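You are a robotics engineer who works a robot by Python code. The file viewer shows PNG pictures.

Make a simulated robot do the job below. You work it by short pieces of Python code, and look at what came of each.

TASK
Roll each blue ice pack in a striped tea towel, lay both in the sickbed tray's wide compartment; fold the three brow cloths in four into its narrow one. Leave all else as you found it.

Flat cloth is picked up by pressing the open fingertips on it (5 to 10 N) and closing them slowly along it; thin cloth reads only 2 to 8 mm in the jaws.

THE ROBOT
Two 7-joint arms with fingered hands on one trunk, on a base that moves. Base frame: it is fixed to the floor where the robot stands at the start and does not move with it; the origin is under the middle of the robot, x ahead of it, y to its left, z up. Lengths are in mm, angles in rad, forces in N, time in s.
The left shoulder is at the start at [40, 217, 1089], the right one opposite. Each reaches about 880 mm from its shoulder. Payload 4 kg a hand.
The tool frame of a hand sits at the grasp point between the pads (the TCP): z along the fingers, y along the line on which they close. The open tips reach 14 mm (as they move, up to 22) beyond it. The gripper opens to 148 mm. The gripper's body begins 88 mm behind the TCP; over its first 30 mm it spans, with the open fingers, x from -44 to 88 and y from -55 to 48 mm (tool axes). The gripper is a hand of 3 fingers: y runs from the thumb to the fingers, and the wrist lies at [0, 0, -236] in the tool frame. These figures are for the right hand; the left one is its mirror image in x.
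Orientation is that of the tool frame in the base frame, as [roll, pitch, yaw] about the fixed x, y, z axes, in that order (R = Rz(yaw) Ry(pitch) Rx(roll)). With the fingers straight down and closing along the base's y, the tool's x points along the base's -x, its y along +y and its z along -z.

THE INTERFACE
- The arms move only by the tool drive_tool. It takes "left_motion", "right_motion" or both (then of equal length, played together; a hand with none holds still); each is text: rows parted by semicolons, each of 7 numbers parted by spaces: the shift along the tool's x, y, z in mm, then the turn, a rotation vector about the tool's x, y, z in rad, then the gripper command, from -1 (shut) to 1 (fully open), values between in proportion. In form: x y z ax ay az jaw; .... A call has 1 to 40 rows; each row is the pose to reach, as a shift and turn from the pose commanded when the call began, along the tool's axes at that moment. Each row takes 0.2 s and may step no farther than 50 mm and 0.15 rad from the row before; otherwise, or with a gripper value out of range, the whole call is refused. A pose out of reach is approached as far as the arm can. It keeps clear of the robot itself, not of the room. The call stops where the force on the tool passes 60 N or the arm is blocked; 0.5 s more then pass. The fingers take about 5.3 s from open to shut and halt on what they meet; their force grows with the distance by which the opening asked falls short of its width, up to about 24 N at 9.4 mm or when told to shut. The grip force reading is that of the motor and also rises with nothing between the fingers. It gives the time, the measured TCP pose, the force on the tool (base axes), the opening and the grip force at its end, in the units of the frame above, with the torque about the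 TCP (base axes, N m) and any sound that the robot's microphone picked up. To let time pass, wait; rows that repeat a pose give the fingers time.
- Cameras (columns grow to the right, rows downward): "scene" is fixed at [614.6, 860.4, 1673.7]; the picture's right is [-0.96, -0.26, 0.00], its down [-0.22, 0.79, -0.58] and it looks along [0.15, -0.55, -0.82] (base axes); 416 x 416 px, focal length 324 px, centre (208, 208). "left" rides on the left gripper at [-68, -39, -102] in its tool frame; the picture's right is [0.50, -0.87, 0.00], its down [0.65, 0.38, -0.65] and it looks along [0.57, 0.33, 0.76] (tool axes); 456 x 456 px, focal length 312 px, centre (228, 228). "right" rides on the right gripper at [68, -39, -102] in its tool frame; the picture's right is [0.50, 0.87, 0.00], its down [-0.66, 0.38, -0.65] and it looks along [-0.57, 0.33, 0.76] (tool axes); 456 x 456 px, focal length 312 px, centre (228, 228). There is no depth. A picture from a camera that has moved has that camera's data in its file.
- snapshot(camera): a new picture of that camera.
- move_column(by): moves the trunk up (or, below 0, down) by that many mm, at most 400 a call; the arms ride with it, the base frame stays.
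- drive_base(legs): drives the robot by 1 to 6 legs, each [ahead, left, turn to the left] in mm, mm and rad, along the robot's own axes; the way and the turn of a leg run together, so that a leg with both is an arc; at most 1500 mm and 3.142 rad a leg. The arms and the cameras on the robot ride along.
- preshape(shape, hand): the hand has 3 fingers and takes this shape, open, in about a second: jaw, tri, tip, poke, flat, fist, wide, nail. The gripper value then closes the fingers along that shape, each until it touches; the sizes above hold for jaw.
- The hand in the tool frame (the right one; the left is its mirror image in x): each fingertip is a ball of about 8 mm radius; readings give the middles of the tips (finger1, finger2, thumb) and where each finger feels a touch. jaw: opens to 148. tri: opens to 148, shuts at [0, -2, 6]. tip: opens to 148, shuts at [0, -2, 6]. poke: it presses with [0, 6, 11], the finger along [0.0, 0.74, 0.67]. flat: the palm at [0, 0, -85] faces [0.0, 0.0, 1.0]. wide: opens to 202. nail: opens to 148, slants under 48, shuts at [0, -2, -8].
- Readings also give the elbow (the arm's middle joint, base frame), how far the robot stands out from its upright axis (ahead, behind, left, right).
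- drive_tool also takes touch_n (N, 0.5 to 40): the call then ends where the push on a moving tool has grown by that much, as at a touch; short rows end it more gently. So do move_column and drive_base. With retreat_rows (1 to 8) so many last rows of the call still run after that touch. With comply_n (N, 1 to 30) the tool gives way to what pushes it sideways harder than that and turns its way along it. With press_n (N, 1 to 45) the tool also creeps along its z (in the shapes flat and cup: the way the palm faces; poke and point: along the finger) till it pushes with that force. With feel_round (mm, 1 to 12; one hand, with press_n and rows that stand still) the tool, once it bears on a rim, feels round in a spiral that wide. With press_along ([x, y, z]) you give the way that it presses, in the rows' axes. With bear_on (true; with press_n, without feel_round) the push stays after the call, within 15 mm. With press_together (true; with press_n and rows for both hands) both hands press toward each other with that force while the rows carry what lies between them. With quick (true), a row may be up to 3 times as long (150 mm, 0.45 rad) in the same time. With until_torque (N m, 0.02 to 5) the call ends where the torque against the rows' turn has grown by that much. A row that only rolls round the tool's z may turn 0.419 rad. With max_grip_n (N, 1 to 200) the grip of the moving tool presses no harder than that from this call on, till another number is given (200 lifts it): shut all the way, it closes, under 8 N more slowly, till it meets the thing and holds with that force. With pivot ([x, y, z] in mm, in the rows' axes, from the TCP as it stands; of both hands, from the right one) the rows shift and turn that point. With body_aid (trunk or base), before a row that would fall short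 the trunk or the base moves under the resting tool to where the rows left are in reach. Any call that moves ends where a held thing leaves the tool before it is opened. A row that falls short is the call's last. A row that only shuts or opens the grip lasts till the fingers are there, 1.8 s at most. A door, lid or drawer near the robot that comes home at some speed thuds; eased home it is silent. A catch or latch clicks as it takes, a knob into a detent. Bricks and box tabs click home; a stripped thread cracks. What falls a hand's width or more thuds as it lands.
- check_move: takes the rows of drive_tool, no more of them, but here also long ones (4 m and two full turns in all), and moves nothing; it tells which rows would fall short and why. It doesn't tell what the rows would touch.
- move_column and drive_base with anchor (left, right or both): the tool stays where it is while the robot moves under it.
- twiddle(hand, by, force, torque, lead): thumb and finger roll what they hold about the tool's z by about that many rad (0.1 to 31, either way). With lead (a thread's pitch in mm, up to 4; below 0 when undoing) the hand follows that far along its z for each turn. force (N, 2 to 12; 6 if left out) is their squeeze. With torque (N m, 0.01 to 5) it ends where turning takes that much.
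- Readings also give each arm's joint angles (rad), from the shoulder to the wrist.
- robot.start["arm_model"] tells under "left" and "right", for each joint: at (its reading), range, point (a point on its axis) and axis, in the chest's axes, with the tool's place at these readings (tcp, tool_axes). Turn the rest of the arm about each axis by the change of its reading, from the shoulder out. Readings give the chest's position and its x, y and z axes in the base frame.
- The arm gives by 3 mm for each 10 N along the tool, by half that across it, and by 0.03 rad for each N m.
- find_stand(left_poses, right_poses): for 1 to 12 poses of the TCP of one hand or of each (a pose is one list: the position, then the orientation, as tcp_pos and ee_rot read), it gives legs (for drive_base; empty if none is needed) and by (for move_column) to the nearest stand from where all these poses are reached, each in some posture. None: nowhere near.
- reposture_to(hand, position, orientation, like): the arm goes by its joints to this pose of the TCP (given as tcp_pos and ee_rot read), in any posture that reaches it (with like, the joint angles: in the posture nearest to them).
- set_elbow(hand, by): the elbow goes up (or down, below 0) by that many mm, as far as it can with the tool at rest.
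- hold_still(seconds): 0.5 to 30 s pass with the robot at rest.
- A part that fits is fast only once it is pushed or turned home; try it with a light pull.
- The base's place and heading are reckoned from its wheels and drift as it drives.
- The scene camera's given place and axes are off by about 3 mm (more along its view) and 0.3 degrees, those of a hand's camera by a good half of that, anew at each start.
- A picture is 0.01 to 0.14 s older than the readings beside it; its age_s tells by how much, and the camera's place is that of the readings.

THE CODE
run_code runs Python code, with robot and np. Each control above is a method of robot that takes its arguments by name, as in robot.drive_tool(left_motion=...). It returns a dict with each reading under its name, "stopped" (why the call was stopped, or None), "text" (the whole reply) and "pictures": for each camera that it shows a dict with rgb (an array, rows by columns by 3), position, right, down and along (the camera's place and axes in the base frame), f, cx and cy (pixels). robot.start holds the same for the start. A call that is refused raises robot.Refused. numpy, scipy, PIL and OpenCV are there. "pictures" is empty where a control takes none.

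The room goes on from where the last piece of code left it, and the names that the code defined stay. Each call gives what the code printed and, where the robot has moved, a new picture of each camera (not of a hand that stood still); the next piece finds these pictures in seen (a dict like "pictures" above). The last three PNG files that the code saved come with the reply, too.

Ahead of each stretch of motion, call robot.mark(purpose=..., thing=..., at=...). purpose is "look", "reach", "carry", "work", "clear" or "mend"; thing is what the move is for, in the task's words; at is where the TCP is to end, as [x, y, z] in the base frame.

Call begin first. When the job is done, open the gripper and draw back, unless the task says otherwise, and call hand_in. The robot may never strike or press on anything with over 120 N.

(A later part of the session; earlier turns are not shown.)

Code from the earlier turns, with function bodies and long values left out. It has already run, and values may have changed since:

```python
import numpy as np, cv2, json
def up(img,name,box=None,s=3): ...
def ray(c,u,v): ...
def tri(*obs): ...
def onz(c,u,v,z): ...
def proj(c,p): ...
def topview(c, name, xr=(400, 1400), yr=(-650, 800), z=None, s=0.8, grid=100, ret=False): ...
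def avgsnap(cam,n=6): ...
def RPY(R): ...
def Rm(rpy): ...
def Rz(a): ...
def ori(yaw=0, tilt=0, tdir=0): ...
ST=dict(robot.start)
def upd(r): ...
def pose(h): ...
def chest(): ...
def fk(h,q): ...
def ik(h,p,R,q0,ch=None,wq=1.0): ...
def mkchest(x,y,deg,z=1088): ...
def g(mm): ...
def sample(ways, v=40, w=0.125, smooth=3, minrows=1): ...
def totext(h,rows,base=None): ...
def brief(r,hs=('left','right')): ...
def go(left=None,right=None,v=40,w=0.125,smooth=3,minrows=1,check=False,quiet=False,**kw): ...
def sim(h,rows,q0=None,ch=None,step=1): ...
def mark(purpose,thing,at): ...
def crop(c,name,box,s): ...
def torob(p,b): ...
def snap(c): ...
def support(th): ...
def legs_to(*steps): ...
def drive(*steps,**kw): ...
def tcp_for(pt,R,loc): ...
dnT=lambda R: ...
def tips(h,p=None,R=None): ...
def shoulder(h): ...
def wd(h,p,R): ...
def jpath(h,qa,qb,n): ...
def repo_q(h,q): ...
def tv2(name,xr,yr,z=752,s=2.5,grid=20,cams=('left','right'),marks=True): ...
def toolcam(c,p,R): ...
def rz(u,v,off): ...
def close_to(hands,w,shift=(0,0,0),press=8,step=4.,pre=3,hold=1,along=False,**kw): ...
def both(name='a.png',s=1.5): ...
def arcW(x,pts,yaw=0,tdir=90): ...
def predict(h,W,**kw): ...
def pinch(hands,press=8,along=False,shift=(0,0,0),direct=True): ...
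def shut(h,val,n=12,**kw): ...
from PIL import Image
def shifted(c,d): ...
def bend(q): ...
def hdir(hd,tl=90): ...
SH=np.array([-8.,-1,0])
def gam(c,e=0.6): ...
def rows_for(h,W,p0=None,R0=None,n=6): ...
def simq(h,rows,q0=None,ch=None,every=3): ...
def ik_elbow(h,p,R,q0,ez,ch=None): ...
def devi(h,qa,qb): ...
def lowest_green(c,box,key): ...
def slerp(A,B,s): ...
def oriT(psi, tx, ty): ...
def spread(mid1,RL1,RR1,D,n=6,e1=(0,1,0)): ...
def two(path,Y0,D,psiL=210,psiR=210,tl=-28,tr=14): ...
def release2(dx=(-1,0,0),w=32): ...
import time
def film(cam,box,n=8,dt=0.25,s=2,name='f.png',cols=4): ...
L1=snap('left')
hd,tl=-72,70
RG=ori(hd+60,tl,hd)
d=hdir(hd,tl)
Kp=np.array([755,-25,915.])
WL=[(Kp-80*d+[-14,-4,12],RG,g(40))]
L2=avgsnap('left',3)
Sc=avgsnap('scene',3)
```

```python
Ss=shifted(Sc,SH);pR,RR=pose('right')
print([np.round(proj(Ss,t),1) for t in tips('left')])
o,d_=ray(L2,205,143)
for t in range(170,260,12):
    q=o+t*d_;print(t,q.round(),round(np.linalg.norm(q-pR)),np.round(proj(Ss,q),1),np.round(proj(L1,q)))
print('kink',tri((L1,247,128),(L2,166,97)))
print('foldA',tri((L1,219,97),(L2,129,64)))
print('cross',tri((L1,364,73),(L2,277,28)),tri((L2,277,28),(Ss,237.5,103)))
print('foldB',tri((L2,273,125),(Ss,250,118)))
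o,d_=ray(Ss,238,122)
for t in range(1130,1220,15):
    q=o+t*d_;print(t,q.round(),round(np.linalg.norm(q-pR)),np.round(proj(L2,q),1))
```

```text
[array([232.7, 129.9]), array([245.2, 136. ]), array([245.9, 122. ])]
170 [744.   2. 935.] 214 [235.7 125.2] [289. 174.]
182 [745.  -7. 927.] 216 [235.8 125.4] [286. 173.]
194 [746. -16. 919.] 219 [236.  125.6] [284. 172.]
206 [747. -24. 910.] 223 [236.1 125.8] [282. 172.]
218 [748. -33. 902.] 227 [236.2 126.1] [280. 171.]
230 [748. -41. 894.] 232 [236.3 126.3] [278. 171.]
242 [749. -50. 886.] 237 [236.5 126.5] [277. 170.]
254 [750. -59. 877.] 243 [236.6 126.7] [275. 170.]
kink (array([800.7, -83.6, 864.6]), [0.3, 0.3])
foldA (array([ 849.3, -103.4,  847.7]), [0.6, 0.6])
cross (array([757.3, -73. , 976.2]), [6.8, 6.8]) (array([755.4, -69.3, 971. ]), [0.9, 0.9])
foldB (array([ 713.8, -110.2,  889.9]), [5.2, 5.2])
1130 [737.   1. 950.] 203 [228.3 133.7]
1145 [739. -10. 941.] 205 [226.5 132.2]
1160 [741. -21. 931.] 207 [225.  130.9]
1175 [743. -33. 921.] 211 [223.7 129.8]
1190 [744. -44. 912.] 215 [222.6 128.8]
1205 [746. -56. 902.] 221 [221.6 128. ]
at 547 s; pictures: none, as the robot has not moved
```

```python
K=np.array([747,-24,910.]);dgn=np.array([0.45,-0.87,0.2]);G=K+20*dgn
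hd,tl=-66,67;RG=ori(hd+44,tl,hd);d=hdir(hd,tl)
predict('left',[(G-42*d,RG,g(38)),(G-3*d,RG,g(38))])
mark('reach','purple brow cloth',G-3*d)
r=go(left=[(G-42*d,RG,g(38))],v=22,smooth=2)
L3=avgsnap('left',2);crop(gam(L3,.7),'l.png',(100,20,380,280),4);print(np.round(proj(L3,K)),ST['left_joint angles'])
```

```text
left elbow end [ 553.  413. 1034.] min z [ 553.  413. 1034.] min y [ 553.  413. 1034.] max y 487.0 err 0.0 q [1.5, 0.52, -1.64, 1.78, -2.06, 0.38, -0.57]
t 547.8 stopped: None
  left [740.5, -6.9, 930.6] [-2.117, 0.724, -3.108] F [1.2, 1.6, 1.6] w 38.1 gf 0.0 elb [537.0, 444.0, 1069.0]
   > left joints allow a turn about the tool's z of: [3.491, -4.887]
   > stops so far: 2
[224. 198.] [1.611, 0.611, -1.745, 1.887, -2.08, 0.311, -0.438]
at 548 s; pictures: scene, left, l.png
```

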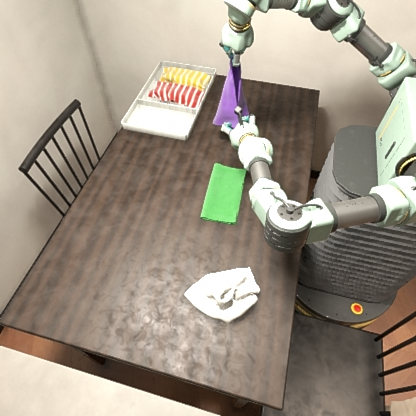

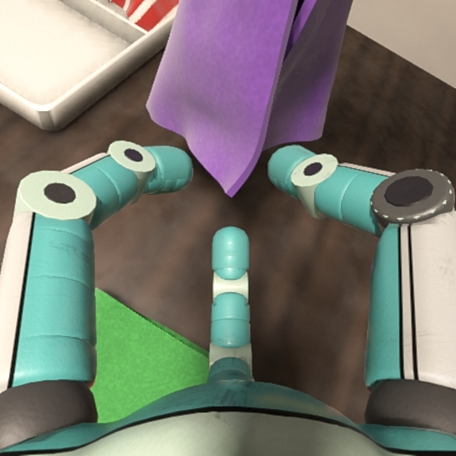

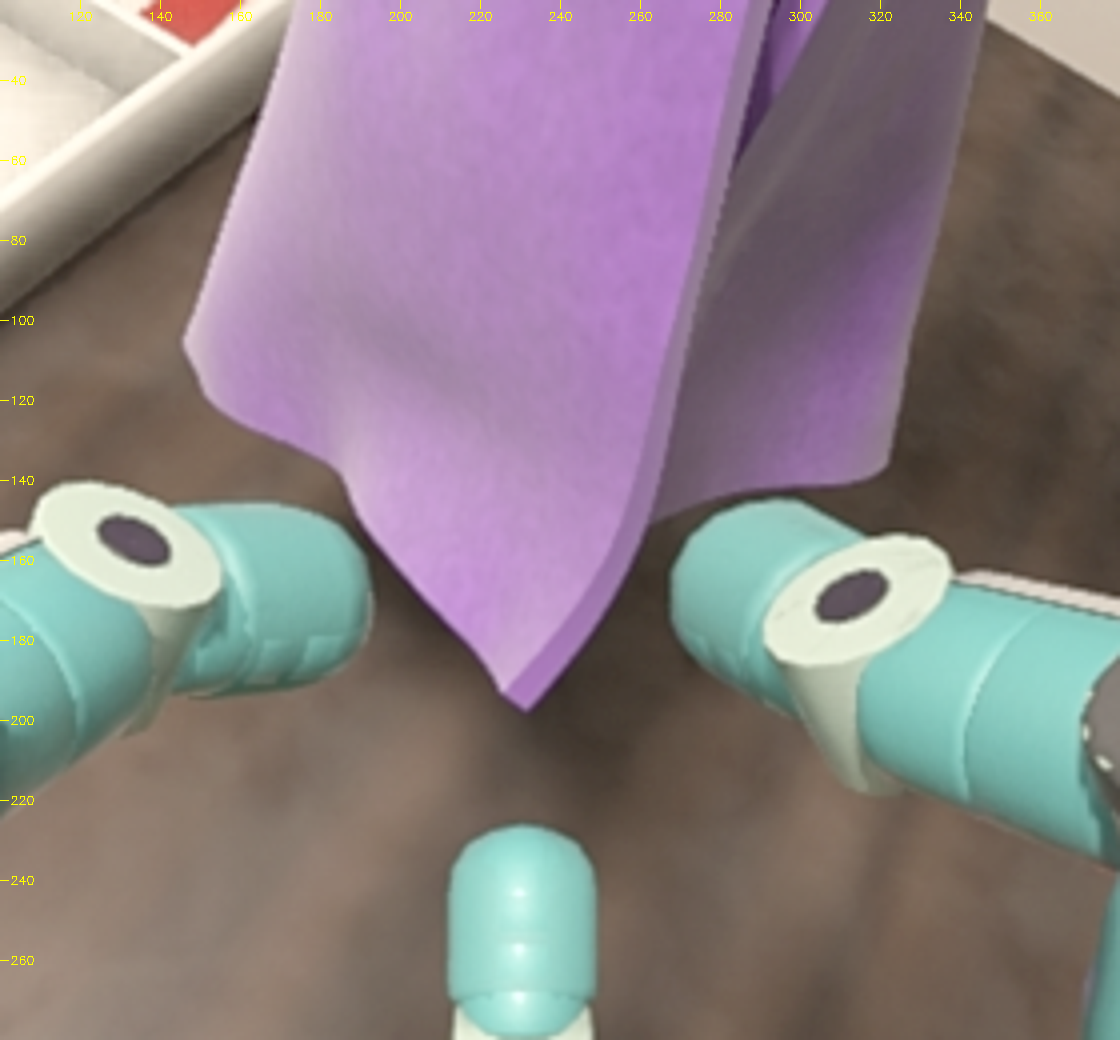

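```python
K2=tri((L2,205,143),(L3,228.5,195.5));print(K2)
print('kink',tri((L2,166,97),(L3,185,138)),'foldB',tri((L2,273,125),(L3,321,137)))
p,R=pose('left');print((R.T@(K2[0]-p)).round(1))
# rim points by epipolar matching
def epi(cA,uv,cB,poly,ts):
    o,dd=ray(cA,*uv);best=None;P=np.array(poly,float)
    for t in ts:
        q=np.array(proj(cB,o+t*dd));a=P[:-1];b=P[1:];s=np.clip(((q-a)*(b-a)).sum(1)/((b-a)**2).sum(1),0,1);e=np.linalg.norm(a+s[:,None]*(b-a)-q,axis=1).min()
        if best is None or e<best[0]: best=(e,o+t*dd)
    return best[1].round(1),round(best[0],1)
for uv in ((220,128),(231,113),(244,85)):
    q=epi(L2,uv,L3,[(228.5,195.5),(243,178),(255,160),(262,138),(272,90),(283,35)],np.arange(120,300,.5));print(q,(R.T@(q[0]-p)).round(1))
for uv in ((192,127),(178,111)):
    q=epi(L2,uv,L3,[(225,193),(219,182),(205,167),(191,152),(185,138)],np.arange(120,300,.5));print(q,(R.T@(q[0]-p)).round(1))
```

```text
(array([746.9, -30.2, 904.6]), [0.4, 0.4])
kink (array([795.8, -69.8, 876.6]), [0.3, 0.3]) foldB (array([ 715.7, -142.7,  873.3]), [1.0, 1.0])
[13.   7.6 32.1]
(array([ 751. , -101.9,  861.7]), np.float64(0.0)) [ 40.2  -1.3 110.8]
(array([748. , -69.1, 906.9]), np.float64(0.0)) [ 11.6 -14.2  64.4]
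(array([751.4, -66.4, 932.5]), np.float64(0.0)) [ -7.9 -27.3  53.4]
(array([761.9, -41.1, 897.7]), np.float64(0.1)) [ 6.6 14.4 49.6]
(array([777.5, -49.1, 893. ]), np.float64(0.1)) [-1.7 21.6 64. ]
at 548 s; pictures: none, as the robot has not moved
```

```python
G=p+R@np.array([6,3,49.]);RG=R@Rz(np.radians(-16))
predict('left',[(G,RG,g(38))])
mark('reach','purple brow cloth',G)
r=go(left=[(p+R@np.array([9,5,24.]),R@Rz(np.radians(-10)),g(38)),(G,RG,g(38))],v=16,smooth=2)
r=shut('left',-1,n=6,max_grip_n=14)
L4=snap('left');crop(gam(L4,.7),'l.png',(100,40,380,300),4)
```

```text
left elbow end [ 556.  406. 1028.] min z [ 556.  406. 1028.] min y [ 556.  406. 1028.] max y 439.0 err 0.0 q [1.48, 0.5, -1.64, 1.76, -2.09, 0.37, -0.26]
t 549.3 stopped: None
  left [755.9, -47.2, 905.2] [-2.023, 0.48, -2.946] F [0.9, 2.4, 1.3] w 38.1 gf 0.1 elb [554.0, 407.0, 1024.0]
   > left joints allow a turn about the tool's z of: [3.84, -4.538]
   > stops so far: 2
t 551.6 stopped: None
  left [755.9, -47.2, 905.4] [-2.021, 0.48, -2.946] F [1.0, 2.3, 1.9] w 16.5 gf 14.1 elb [554.0, 407.0, 1024.0]
   > left joints allow a turn about the tool's z of: [3.84, -4.538]
   > stops so far: 2
[[-9.5, 5.4, 2.5], [8.0, 4.5, 2.6], [0.2, -11.2, 2.6]]
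at 552 s; pictures: scene, left, l.png
```

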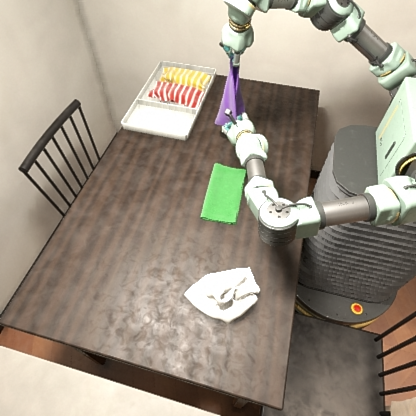

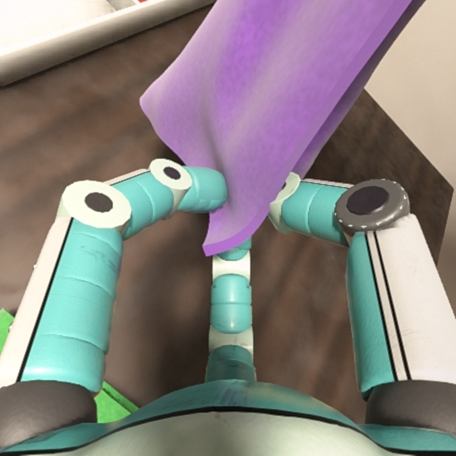

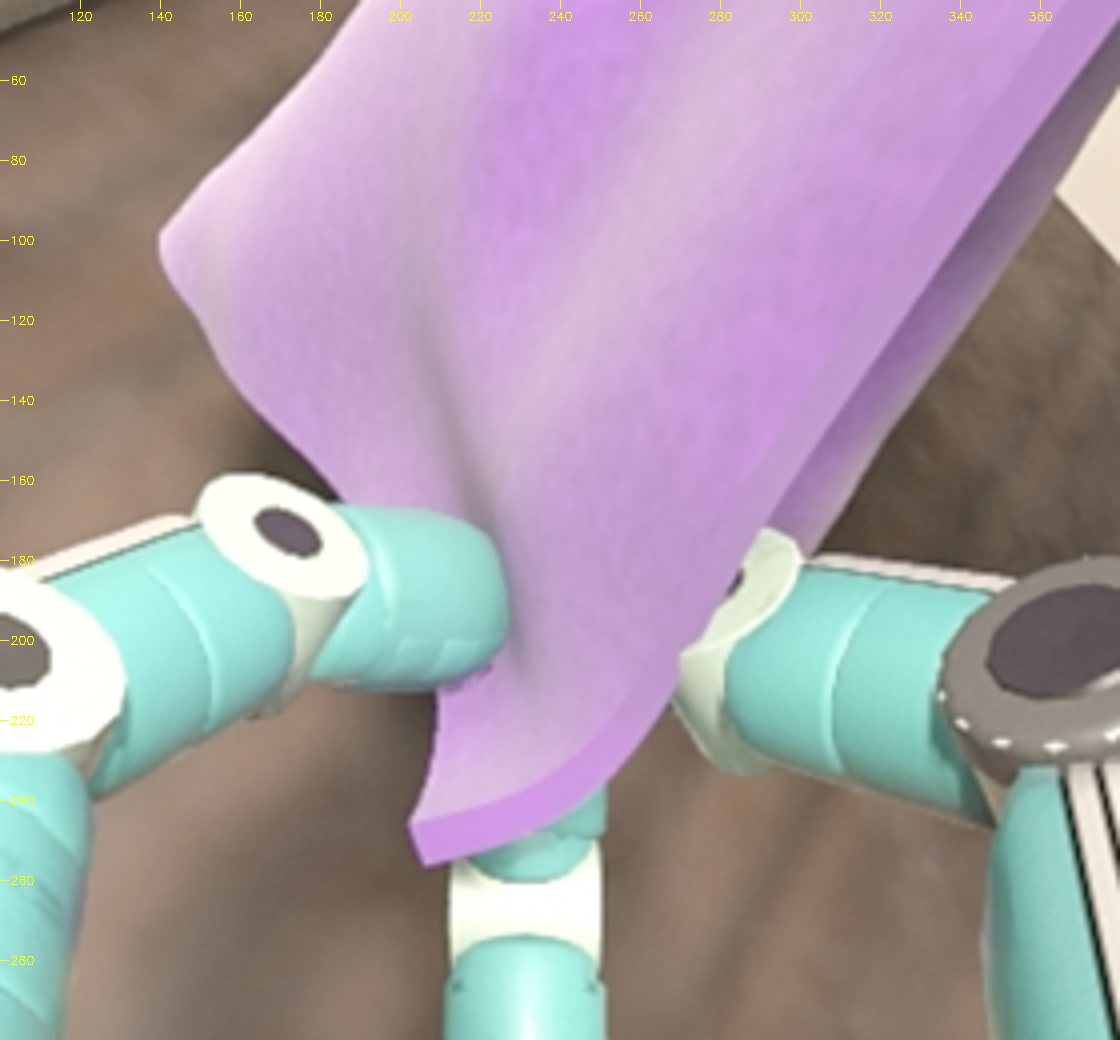

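```python
Y0=-150;D=217
WL,WR=spread([650,Y0,1030],oriT(-30,12,-18),oriT(150,10,26),D)
A,B=two([(675,987,12),(775,893,14),(880,812,20),(880,815,20),(832,840,18),(765,832,18),(706,774,18)],Y0,D,psiL=-30,psiR=150,tl=-20,tr=22)
print('L');simq('left',rows_for('left',WL+A),every=4);print('R');q=simq('right',rows_for('right',WR+B),every=4)
```

```text
L
[755.0, -43.0, 913.0] err 0.0 [1.55, 0.49, -1.67, 1.75, -1.96, 0.42, -0.4] elbow [558.0, 404.0, 1050.0]
[739.0, -32.0, 948.0] err 0.0 [1.79, 0.44, -1.74, 1.73, -1.69, 0.73, -0.74] elbow [560.0, 385.0, 1130.0]
[697.0, -32.0, 992.0] err 0.0 [2.02, 0.32, -1.78, 1.71, -1.57, 1.06, -0.92] elbow [547.0, 344.0, 1209.0]
[662.0, -42.0, 1008.0] err 0.0 [2.14, 0.2, -1.8, 1.68, -1.52, 1.25, -1.02] elbow [533.0, 301.0, 1252.0]
[750.0, -42.0, 916.0] err 0.0 [1.92, 0.15, -1.89, 1.45, -1.59, 1.12, -1.16] elbow [570.0, 283.0, 1178.0]
[854.0, -42.0, 832.0] err 0.0 [1.69, 0.01, -1.92, 0.97, -1.59, 1.03, -1.45] elbow [588.0, 234.0, 1093.0]
[856.0, -42.0, 828.0] err 0.0 [1.68, 0.01, -1.92, 0.96, -1.6, 1.01, -1.44] elbow [588.0, 233.0, 1089.0]
[736.0, -42.0, 803.0] err 0.0 [1.76, 0.15, -2.0, 1.61, -1.96, 0.92, -0.77] elbow [585.0, 285.0, 1117.0]
[706.0, -42.0, 774.0] err 0.0 [1.72, 0.16, -2.02, 1.71, -2.12, 0.92, -0.6] elbow [587.0, 287.0, 1100.0]
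R
[783.0, -129.0, 1108.0] err 0.0 [2.17, 0.18, -1.88, 0.99, -2.29, 2.38, -0.08] elbow [532.0, -213.0, 1259.0]
[759.0, -186.0, 1087.0] err 0.0 [2.11, 0.59, -1.64, 1.43, -2.18, 2.14, -0.2] elbow [503.0, -354.0, 1222.0]
[707.0, -233.0, 1057.0] err 0.0 [1.99, 0.93, -1.48, 1.66, -1.95, 1.96, -0.56] elbow [448.0, -451.0, 1161.0]
[662.0, -258.0, 1008.0] err 0.0 [1.85, 1.13, -1.42, 1.77, -1.75, 1.84, -0.91] elbow [401.0, -494.0, 1115.0]
[750.0, -258.0, 916.0] err 0.0 [1.65, 1.0, -1.47, 1.55, -1.81, 1.59, -0.96] elbow [449.0, -467.0, 1081.0]
[854.0, -258.0, 832.0] err 0.0 [1.48, 0.77, -1.45, 1.1, -1.78, 1.37, -1.15] elbow [509.0, -409.0, 1037.0]
[856.0, -258.0, 828.0] err 0.0 [1.46, 0.77, -1.44, 1.1, -1.78, 1.36, -1.15] elbow [509.0, -408.0, 1033.0]
[736.0, -258.0, 803.0] err 0.0 [1.37, 1.08, -1.44, 1.71, -1.88, 1.24, -0.8] elbow [422.0, -484.0, 1024.0]
[706.0, -258.0, 774.0] err 0.0 [1.3, 1.14, -1.45, 1.81, -1.91, 1.15, -0.72] elbow [401.0, -495.0, 1014.0]
at 552 s; pictures: none, as the robot has not moved
```

```python
mark('work','purple brow cloth',[650,Y0,1030])
r=go(left=WL,right=WR,v=33,w=0.13)
Sc=snap('scene');crop(Sc,'s.png',(220,40,320,180),7)
```

```text
t 555.0 stopped: None
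  left [649.0, -44.2, 1029.7] [-2.972, 0.339, 2.642] F [0.7, -0.8, 0.0] w 13.2 gf 13.9 elb [515.0, 296.0, 1279.0]
  right [649.2, -260.0, 1030.1] [-2.658, 0.073, -0.51] F [0.6, 1.8, 1.2] w 10.8 gf 14.3 elb [390.0, -496.0, 1123.0]
   > left joints allow a turn about the tool's z of: [1.92, -4.712]
   > right joints allow a turn about the tool's z of: [4.014, -2.094]
   > stops so far: 2
at 555 s; pictures: scene, right, left, s.png
```

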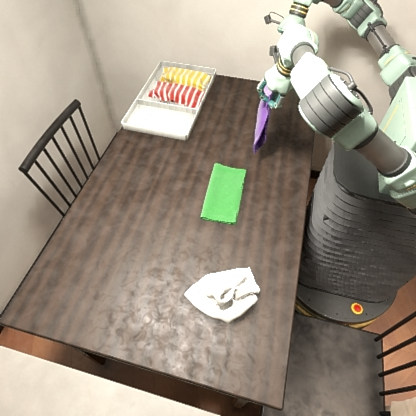

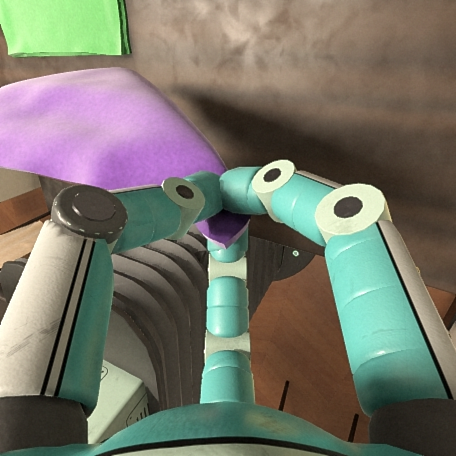

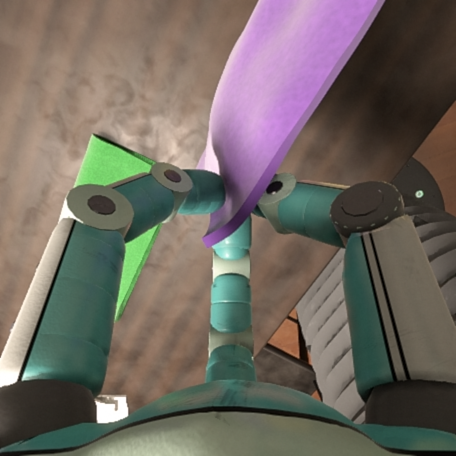

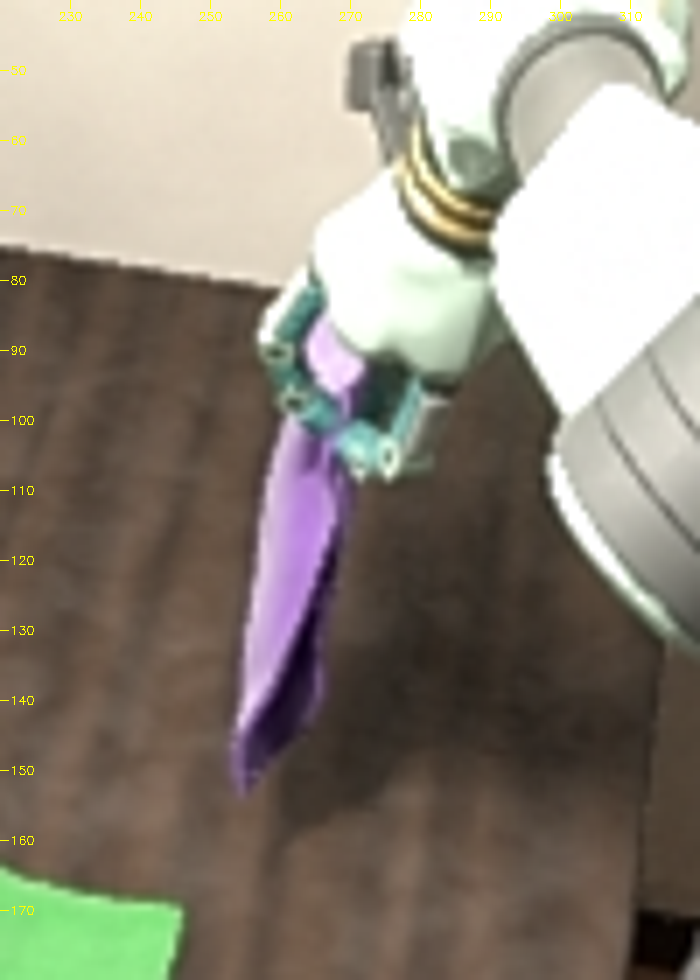

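```python
pL,RL=pose('left');pR,RR=pose('right');ims=[]
for cam in ('left','right'):
    c=snap(cam);im=np.ascontiguousarray(gam(c,.8)['rgb'])
    for s in np.linspace(0,1,12):
        for dz,col in((10,(255,255,0)),(-240,(0,255,255))):
            u,v=proj(c,pL+(pR-pL)*(s if dz>0 else s*1.13-.065)+[0,0,dz]);cv2.circle(im,(int(u),int(v)),2,col,-1)
    ims.append(im)
Image.fromarray(np.concatenate(ims,1)).resize((1368,684),Image.BICUBIC).save('c.png')
```

```text
at 555 s; pictures: c.png
```

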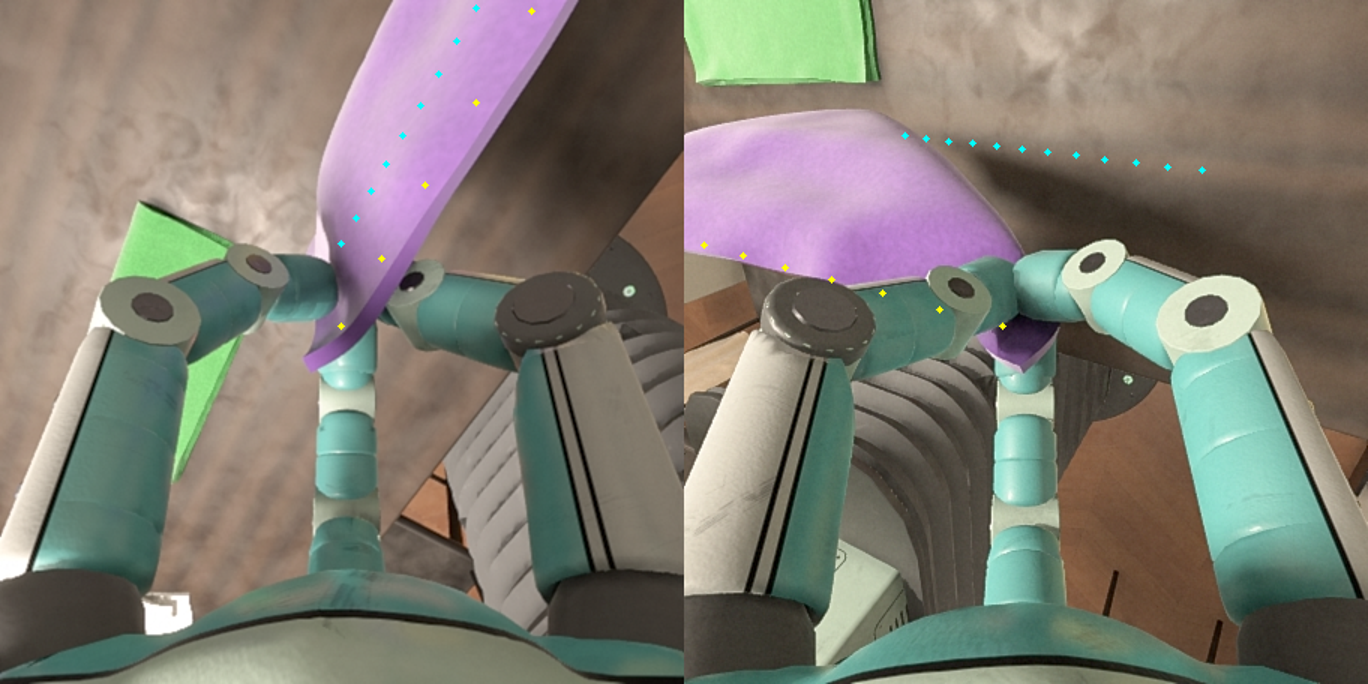

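```python
Sc=avgsnap('scene',10);crop(gam(Sc,.75),'s.png',(245,80,295,160),13)
L5=avgsnap('left',3);crop(gam(L5,.6),'l.png',(170,120,330,280),6)
print(ST['left_fingertips'],ST.get('left_touch'),tips('left'))
Ss=shifted(Sc,SH);print([np.round(proj(Ss,t),1) for t in tips('left')],np.round(proj(Ss,pR)))
```

```text
[[-8.3, 5.6, 2.3], [8.7, 4.8, 2.9], [-0.2, -9.9, 4.1]] [None, None, [4.9, 1.3, 12.1]] [[ 659.3  -44.  1029.4]
 [ 644.9  -37.1 1023.3]
 [ 644.9  -53.8 1027.5]]
[array([266.8,  97.6]), array([270.6, 101.3]), array([271.6,  97. ])] [280.  62.]
at 555 s; pictures: s.png, l.png
```

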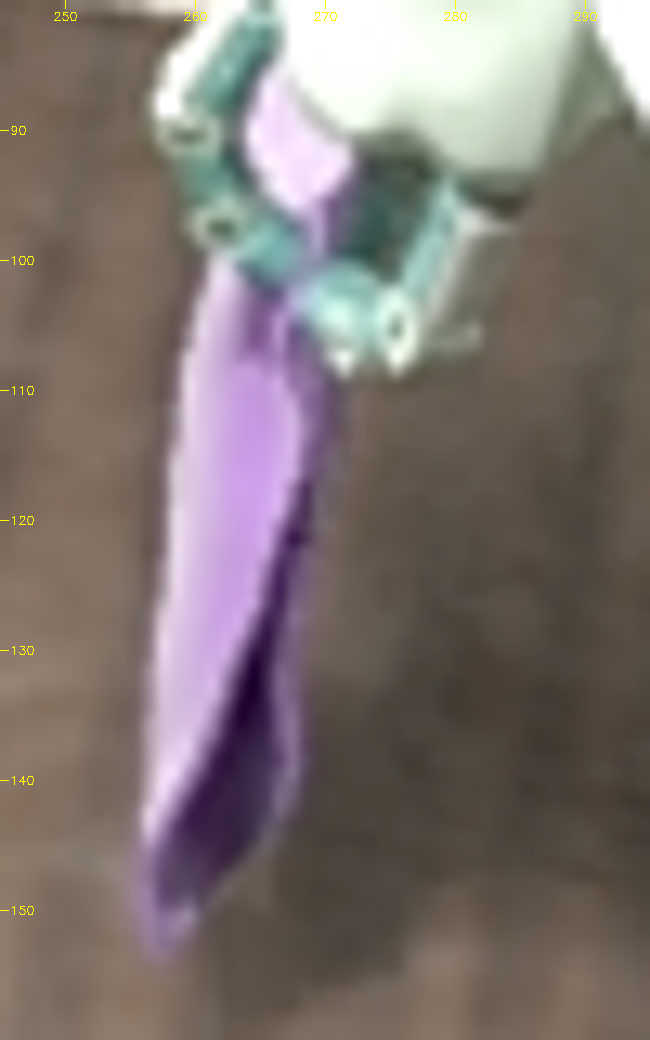

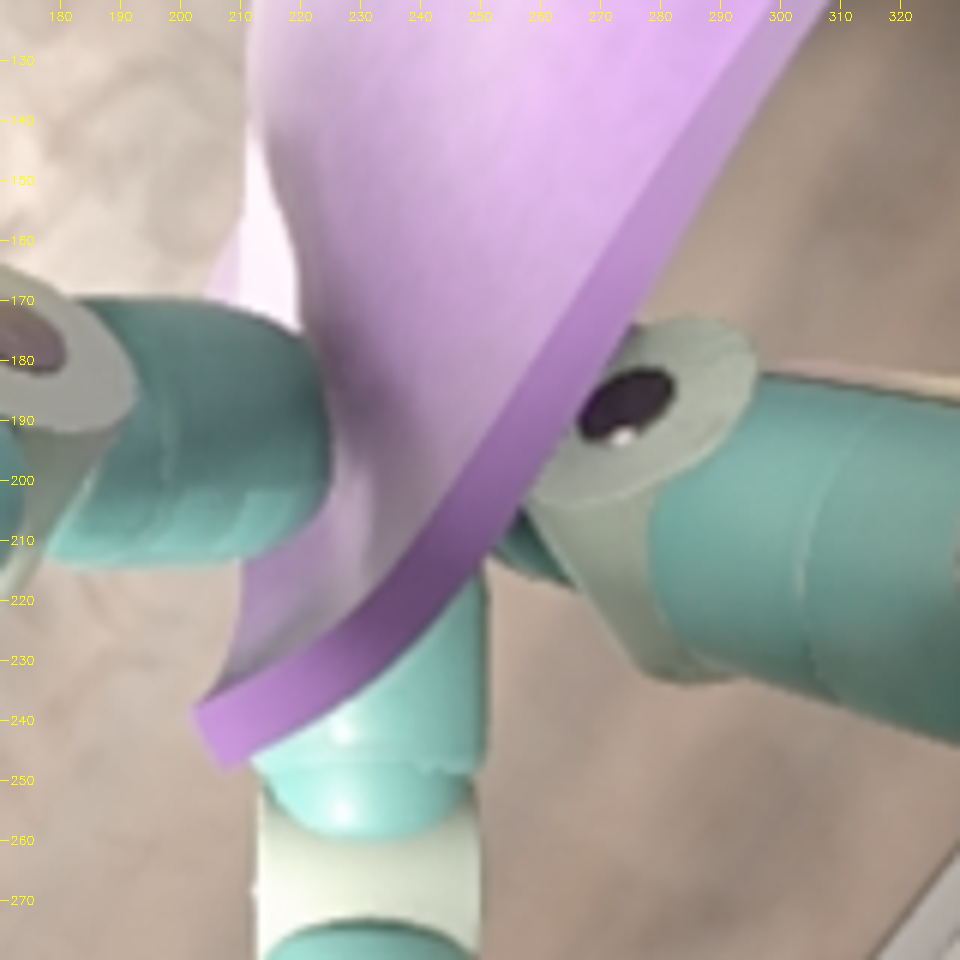

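```python
mark('mend','purple brow cloth',pL)
r=upd(robot.drive_tool(left_motion='; '.join(['0 0 0 0 0 0 -1']*5),max_grip_n=2));brief(r,['left']);print(ST['left_fingertips'],ST.get('left_touch'))
Sc=snap('scene');crop(gam(Sc,.75),'s.png',(240,50,310,170),8)
c=snap('right');crop(c,'r.png',(0,0,456,456),1.3)
```

```text
t 557.5 stopped: None
  left [649.5, -41.0, 1030.6] [-2.972, 0.339, 2.644] F [0.5, 0.4, 0.0] w 9.0 gf 1.9 elb [514.0, 299.0, 1279.0]
   > left joints allow a turn about the tool's z of: [1.92, -4.712]
   > stops so far: 2
[[-9.7, 6.0, 4.5], [9.5, 5.3, 4.4], [0.3, -11.3, 5.2]] [None, None, [4.9, 1.3, 12.1]]
at 558 s; pictures: scene, left, s.png, r.png
```

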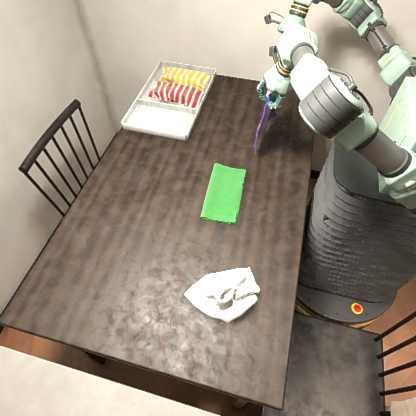

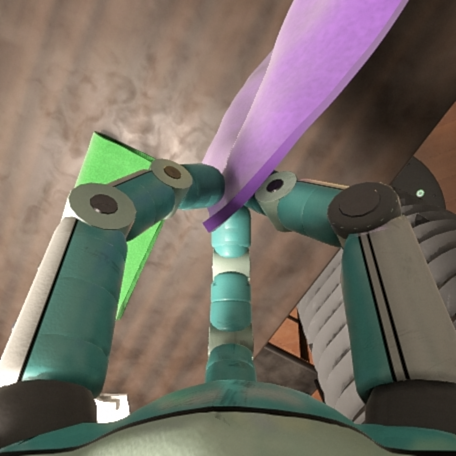

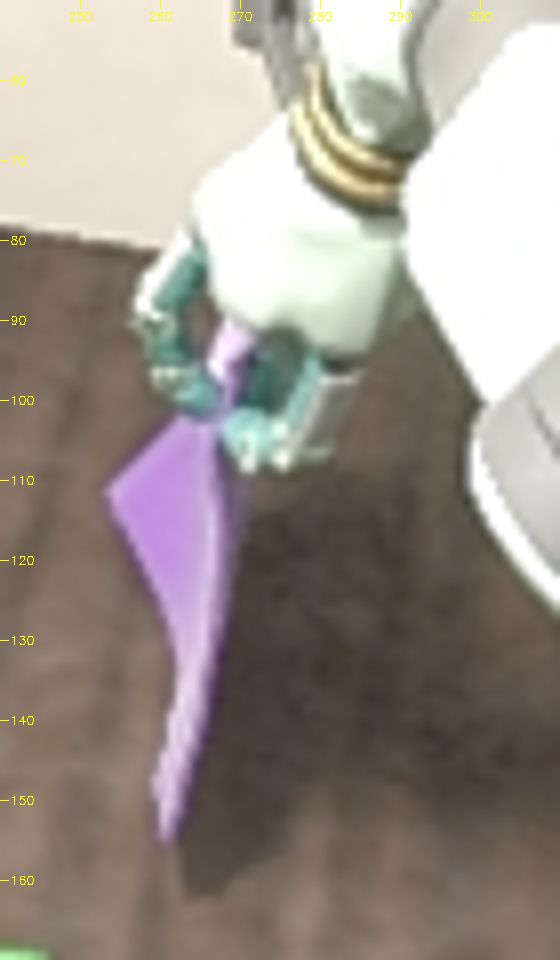

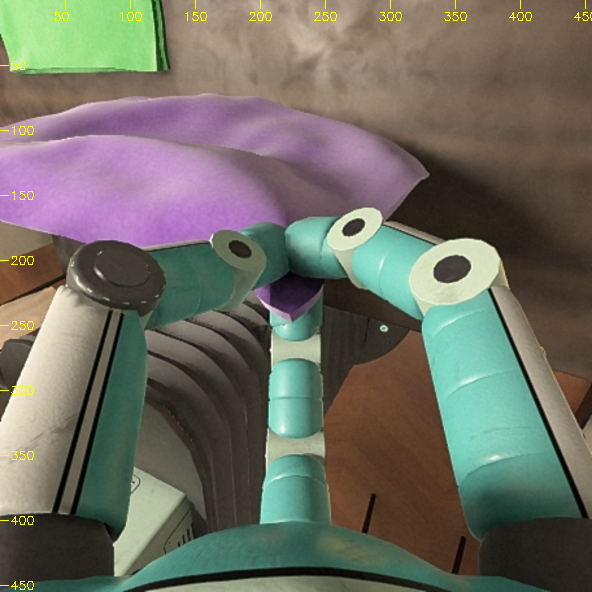

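```python
mark('work','purple brow cloth',[765,Y0,832])
r=upd(robot.drive_tool(left_motion='0 0 0 0 0 0 -1; 0 0 0 0 0 0 -1',max_grip_n=12));brief(r,['left'])
D=220
A,B=two([(675,987,12),(775,893,14),(880,812,20),(880,815,20),(832,840,18),(765,832,18)],Y0,D,psiL=-30,psiR=150,tl=-18,tr=22)
if not r['stopped']:
    r=go(left=A,right=B,v=[26,26,26,8,22,22])
Sc=snap('scene');crop(Sc,'s.png',(200,80,300,180),8)
tv2('c.png',(620,900),(-310,10),z=754,s=2.2,grid=20)
```

```text
t 558.3 stopped: None
  left [650.0, -40.9, 1030.0] [-2.972, 0.339, 2.644] F [0.6, 0.5, 0.4] w 8.1 gf 12.0 elb [514.0, 299.0, 1278.0]
   > left joints allow a turn about the tool's z of: [1.92, -4.712]
   > stops so far: 2
t 563.9 stopped: None
  left [764.6, -39.9, 831.7] [-3.018, 0.424, 2.651] F [1.0, 0.5, 0.1] w 8.1 gf 11.5 elb [577.0, 267.0, 1152.0]
  right [765.6, -258.5, 833.0] [-2.658, -0.084, -0.541] F [0.4, -0.5, 0.9] w 11.0 gf 13.4 elb [441.0, -470.0, 1039.0]
   > left joints allow a turn about the tool's z of: [1.92, -4.538]
   > right joints allow a turn about the tool's z of: [4.014, -2.094]
   > stops so far: 2
at 564 s; pictures: scene, right, left, s.png, c.png
```

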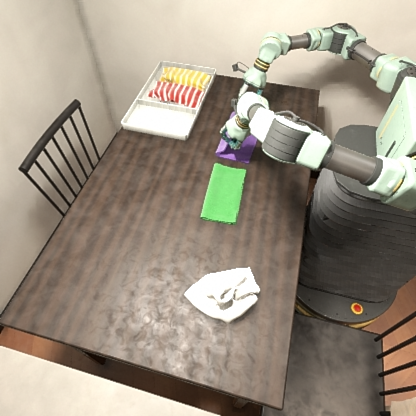

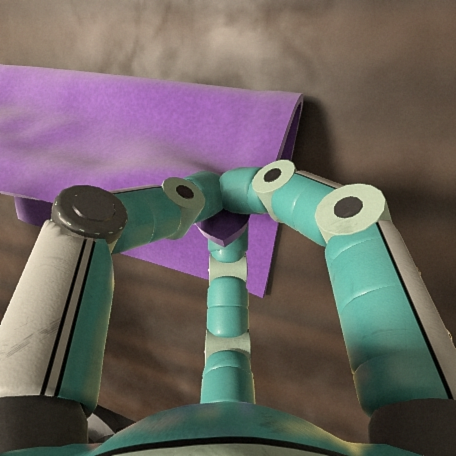

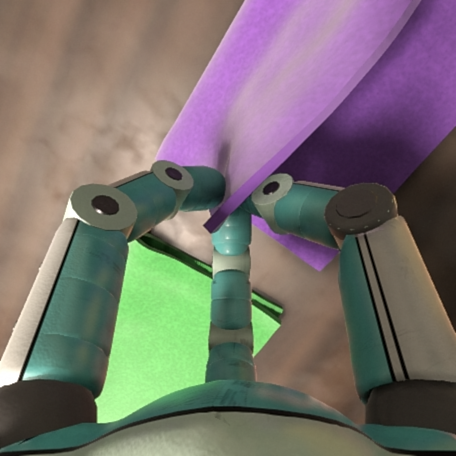

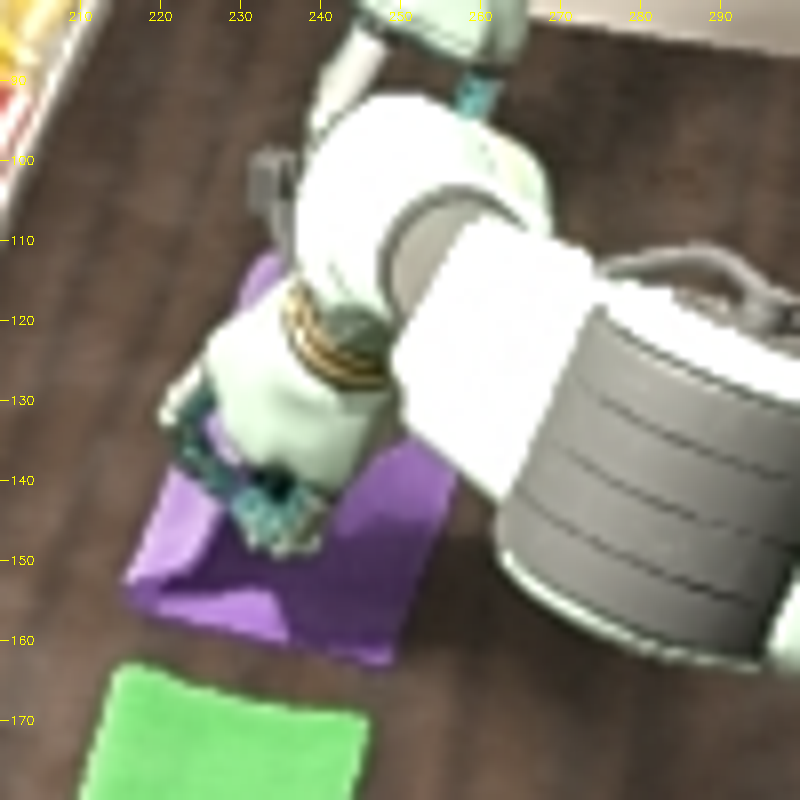

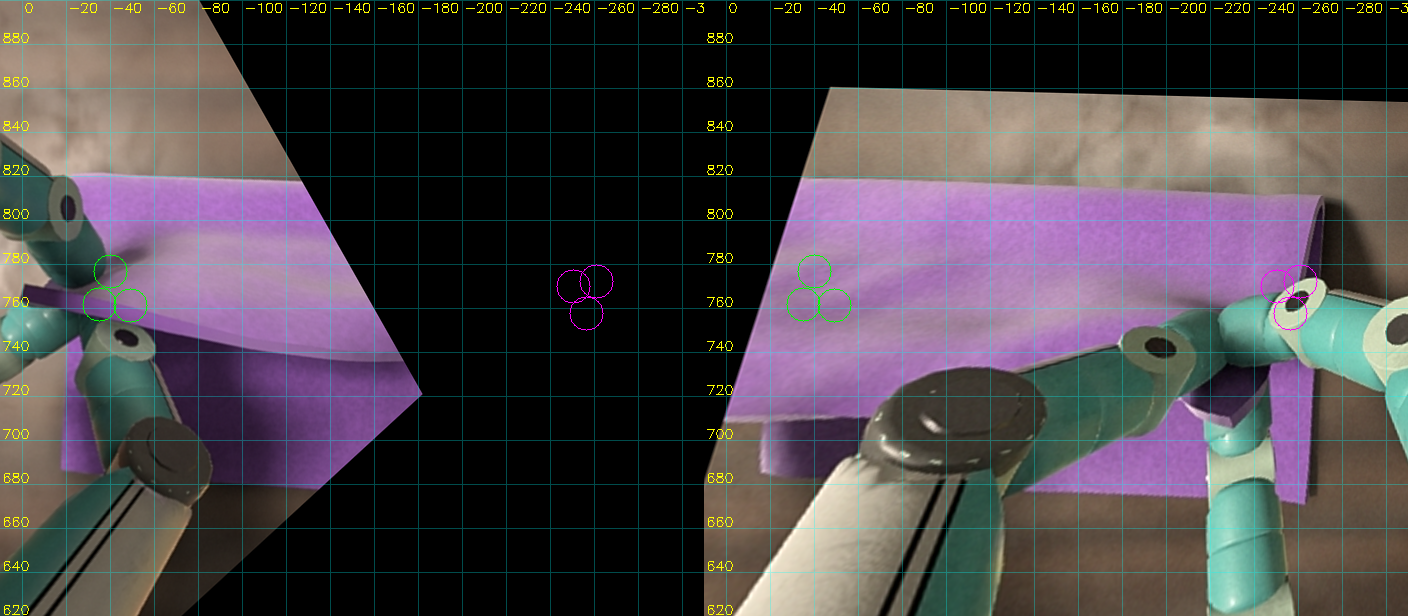

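```python
A=[([724,-35,803],oriT(-33,18,-16),-1),([702,-33,776],oriT(-33,18,-14),-1)]
B=[([718,-254,803],oriT(147,18,19),-1),([691,-252,776],oriT(147,18,17),-1)]
mark('work','purple brow cloth',[696,-142,776])
r=go(left=A,right=B,v=[18,12])
mark('clear','purple brow cloth',[665,-142,835])
r=release2()
pL,RL=pose('left');pR,RR=pose('right')
r=go(left=[(pL+[-24,2,9],RL,g(36)),(pL+[-36,14,58],RL,g(50))],right=[(pR+[-24,-2,9],RR,g(36)),(pR+[-28,-8,58],RR,g(50))],v=[12,22],smooth=2)
Sc=snap('scene');crop(Sc,'s.png',(200,80,300,180),8)
tv2('c.png',(620,900),(-310,10),z=757,s=2.2,grid=20)
```

```text
t 566.0 stopped: None
  left [701.5, -32.9, 776.6] [-3.103, 0.398, 2.574] F [1.2, 0.3, 0.5] w 7.9 gf 12.3 elb [579.0, 257.0, 1146.0]
  right [691.1, -251.7, 776.4] [-2.714, -0.092, -0.597] F [-0.5, -0.5, 1.0] w 11.0 gf 13.7 elb [399.0, -495.0, 1021.0]
   > left joints allow a turn about the tool's z of: [2.618, -4.363]
   > right joints allow a turn about the tool's z of: [4.189, -2.443]
   > stops so far: 2
t 567.6 stopped: None
  left [701.4, -32.9, 779.9] [-3.103, 0.398, 2.574] F [0.8, 0.4, 0.0] w 31.9 gf 0.1 elb [578.0, 257.0, 1148.0]
  right [691.3, -251.7, 780.0] [-2.714, -0.092, -0.597] F [0.1, -0.6, 0.2] w 31.2 gf 0.1 elb [400.0, -495.0, 1022.0]
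   > left joints allow a turn about the tool's z of: [2.443, -4.363]
   > right joints allow a turn about the tool's z of: [4.189, -2.443]
   > stops so far: 2
t 569.6 stopped: None
  left [665.5, -18.6, 838.0] [-3.103, 0.398, 2.574] F [0.4, 0.7, -0.1] w 49.1 gf 0.0 elb [561.0, 278.0, 1200.0]
  right [662.6, -259.8, 838.6] [-2.714, -0.092, -0.599] F [-0.7, -0.4, 0.2] w 49.3 gf 0.0 elb [375.0, -509.0, 1046.0]
   > left joints allow a turn about the tool's z of: [2.618, -4.363]
   > right joints allow a turn about the tool's z of: [3.665, -2.443]
   > stops so far: 2
at 570 s; pictures: scene, right, left, s.png, c.png
```

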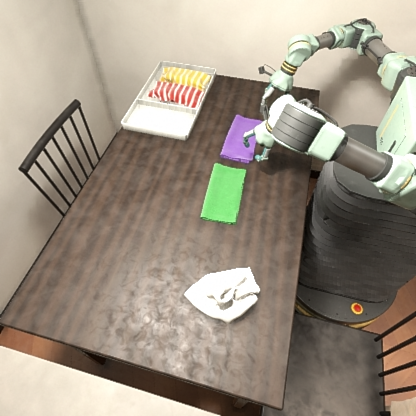

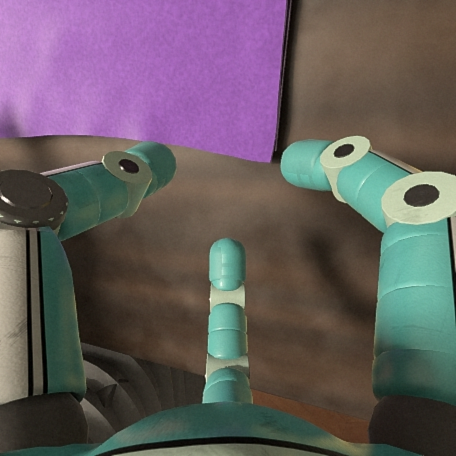

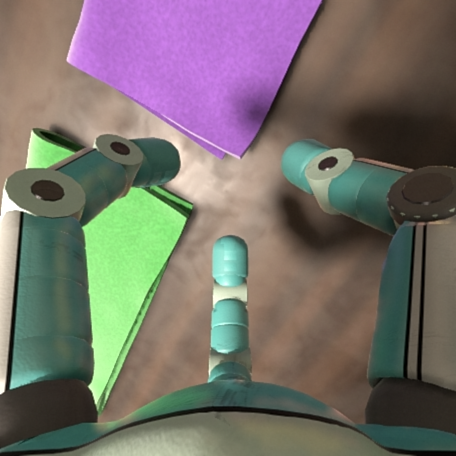

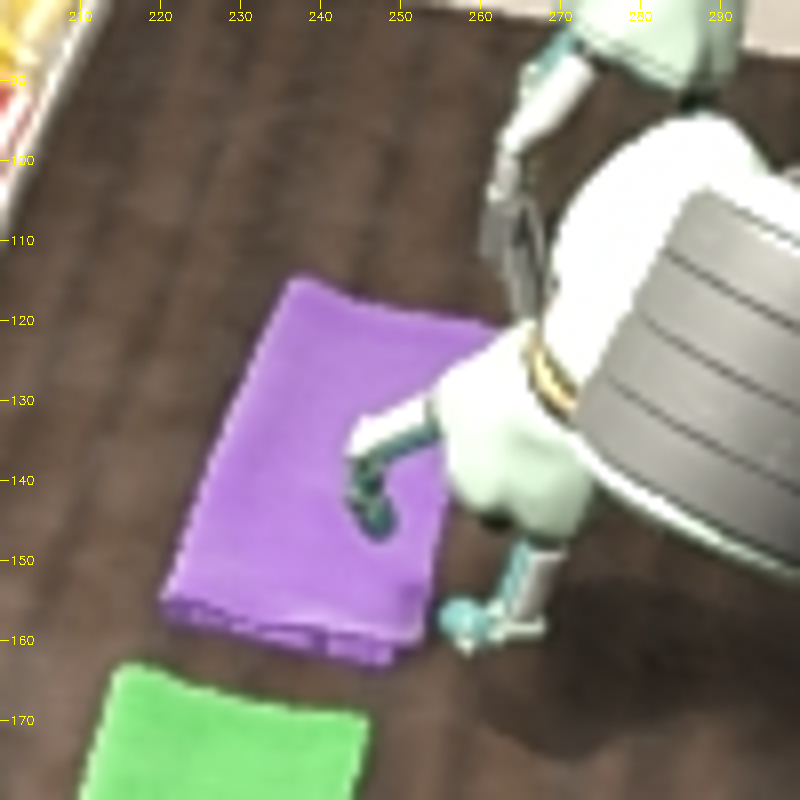

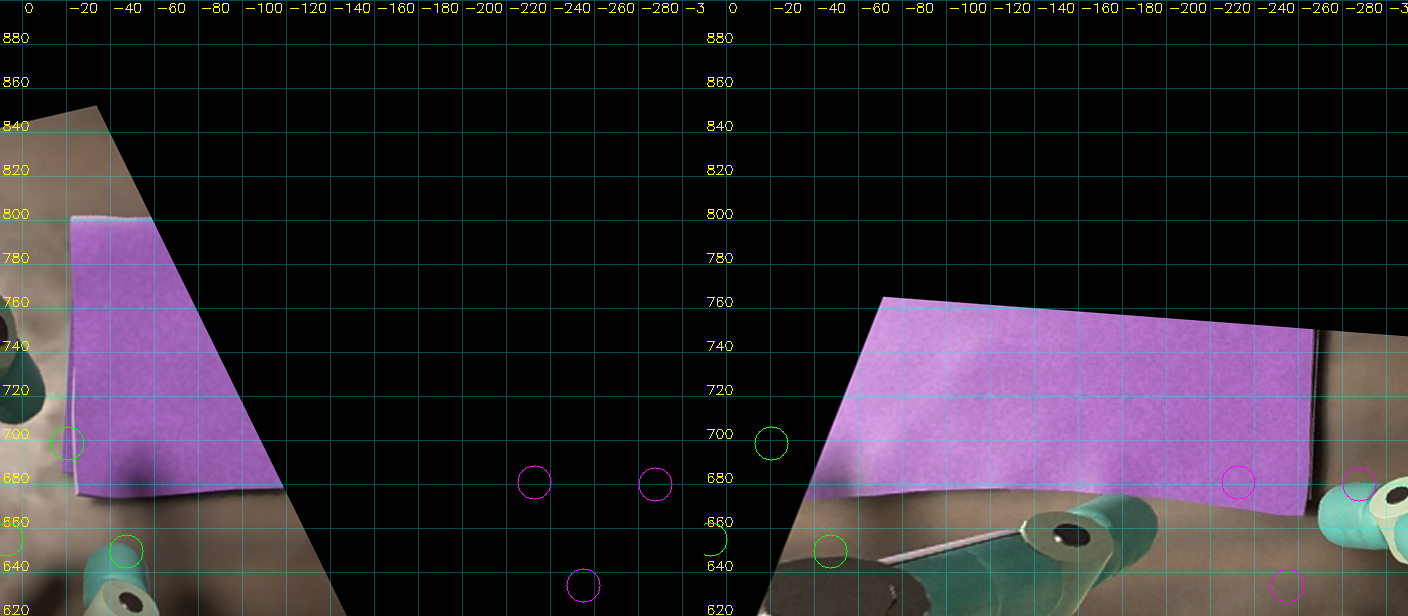

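```python
mark('reach','white brow cloth',[690,455,890])
r=drive((np.radians(24),))
hd=78
WL=[([660,330,880],ori(-9,15,-10),g(50)),([690,455,890],ori(-9,5,10),g(50))]
WR=[([725,-30,900],ori(182,45,68),g(48)),([700,20,945],ori(hd+120,72,hd),g(46))]
predict('left',WL);predict('right',WR)
```

```text
at 185.1 38.6 0.419 clear of table 35
t 571.3 stopped: None
  left [647.9, 181.9, 838.2] [-3.105, 0.398, 2.993] F [0.4, 0.9, 0.3] w 49.1 gf 0.1 elb [431.0, 411.0, 1200.0]
  right [743.5, -39.1, 838.0] [-2.714, -0.092, -0.178] F [-0.2, -0.5, 0.3] w 49.3 gf 0.1 elb [582.0, -384.0, 1046.0]
   > stops so far: 2
[179.3, 43.6, 0.425] [187.6, 40.1, 1061.4]
left elbow end [ 397.  473. 1183.] min z [ 397.  473. 1183.] min y [ 430.  414. 1200.] max y 483.0 err 0.0 q [1.97, 0.33, -2.23, 1.13, -1.43, 1.44, -1.96]
right elbow end [ 520. -444. 1039.] min z [ 520. -444. 1039.] min y [ 519. -445. 1044.] max y -389.0 err 0.0 q [1.15, 1.45, -1.28, 2.21, -1.17, 0.35, -1.25]
at 571 s; pictures: scene, right, left
```

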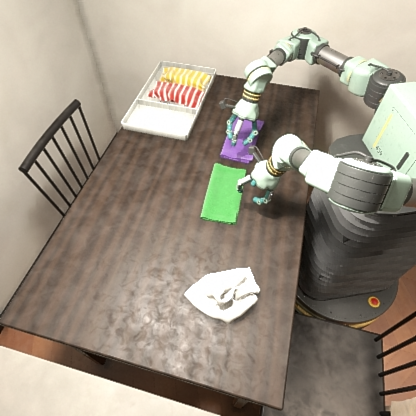

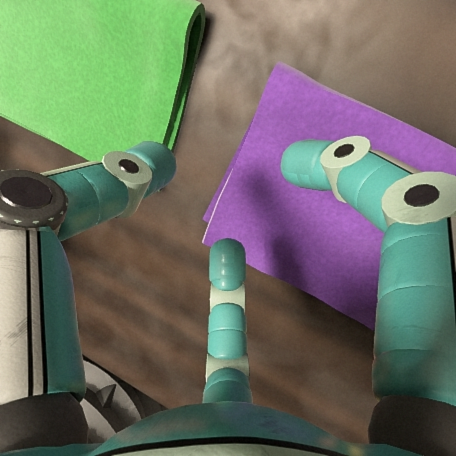

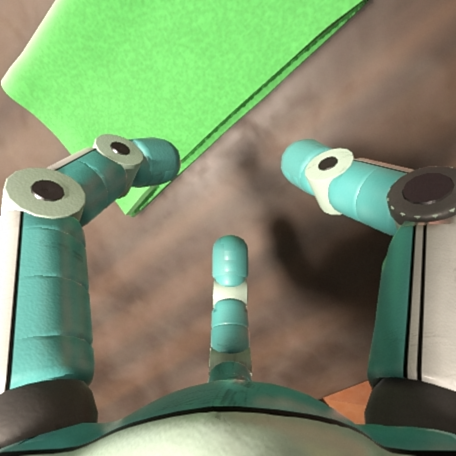

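```python
r=go(left=WL,v=42)
L1=avgsnap('left',3);crop(gam(L1,1.6),'l.png',(0,0,456,456),2)
topview(gam(L1,1.6),'c.png',xr=(520,820),yr=(370,670),z=757,s=3,grid=50);print(ST['left_joint angles'])
```

```text
t 573.6 stopped: None
  left [690.5, 454.4, 890.3] [3.115, 0.08, 2.979] F [0.0, 0.1, 0.0] w 49.1 gf 0.0 elb [394.0, 476.0, 1187.0]
   > left joints allow a turn about the tool's z of: [1.047, -5.061]
   > stops so far: 2
[1.984, 0.326, -2.236, 1.152, -1.424, 1.438, -1.95]
at 574 s; pictures: scene, left, l.png, c.png
```

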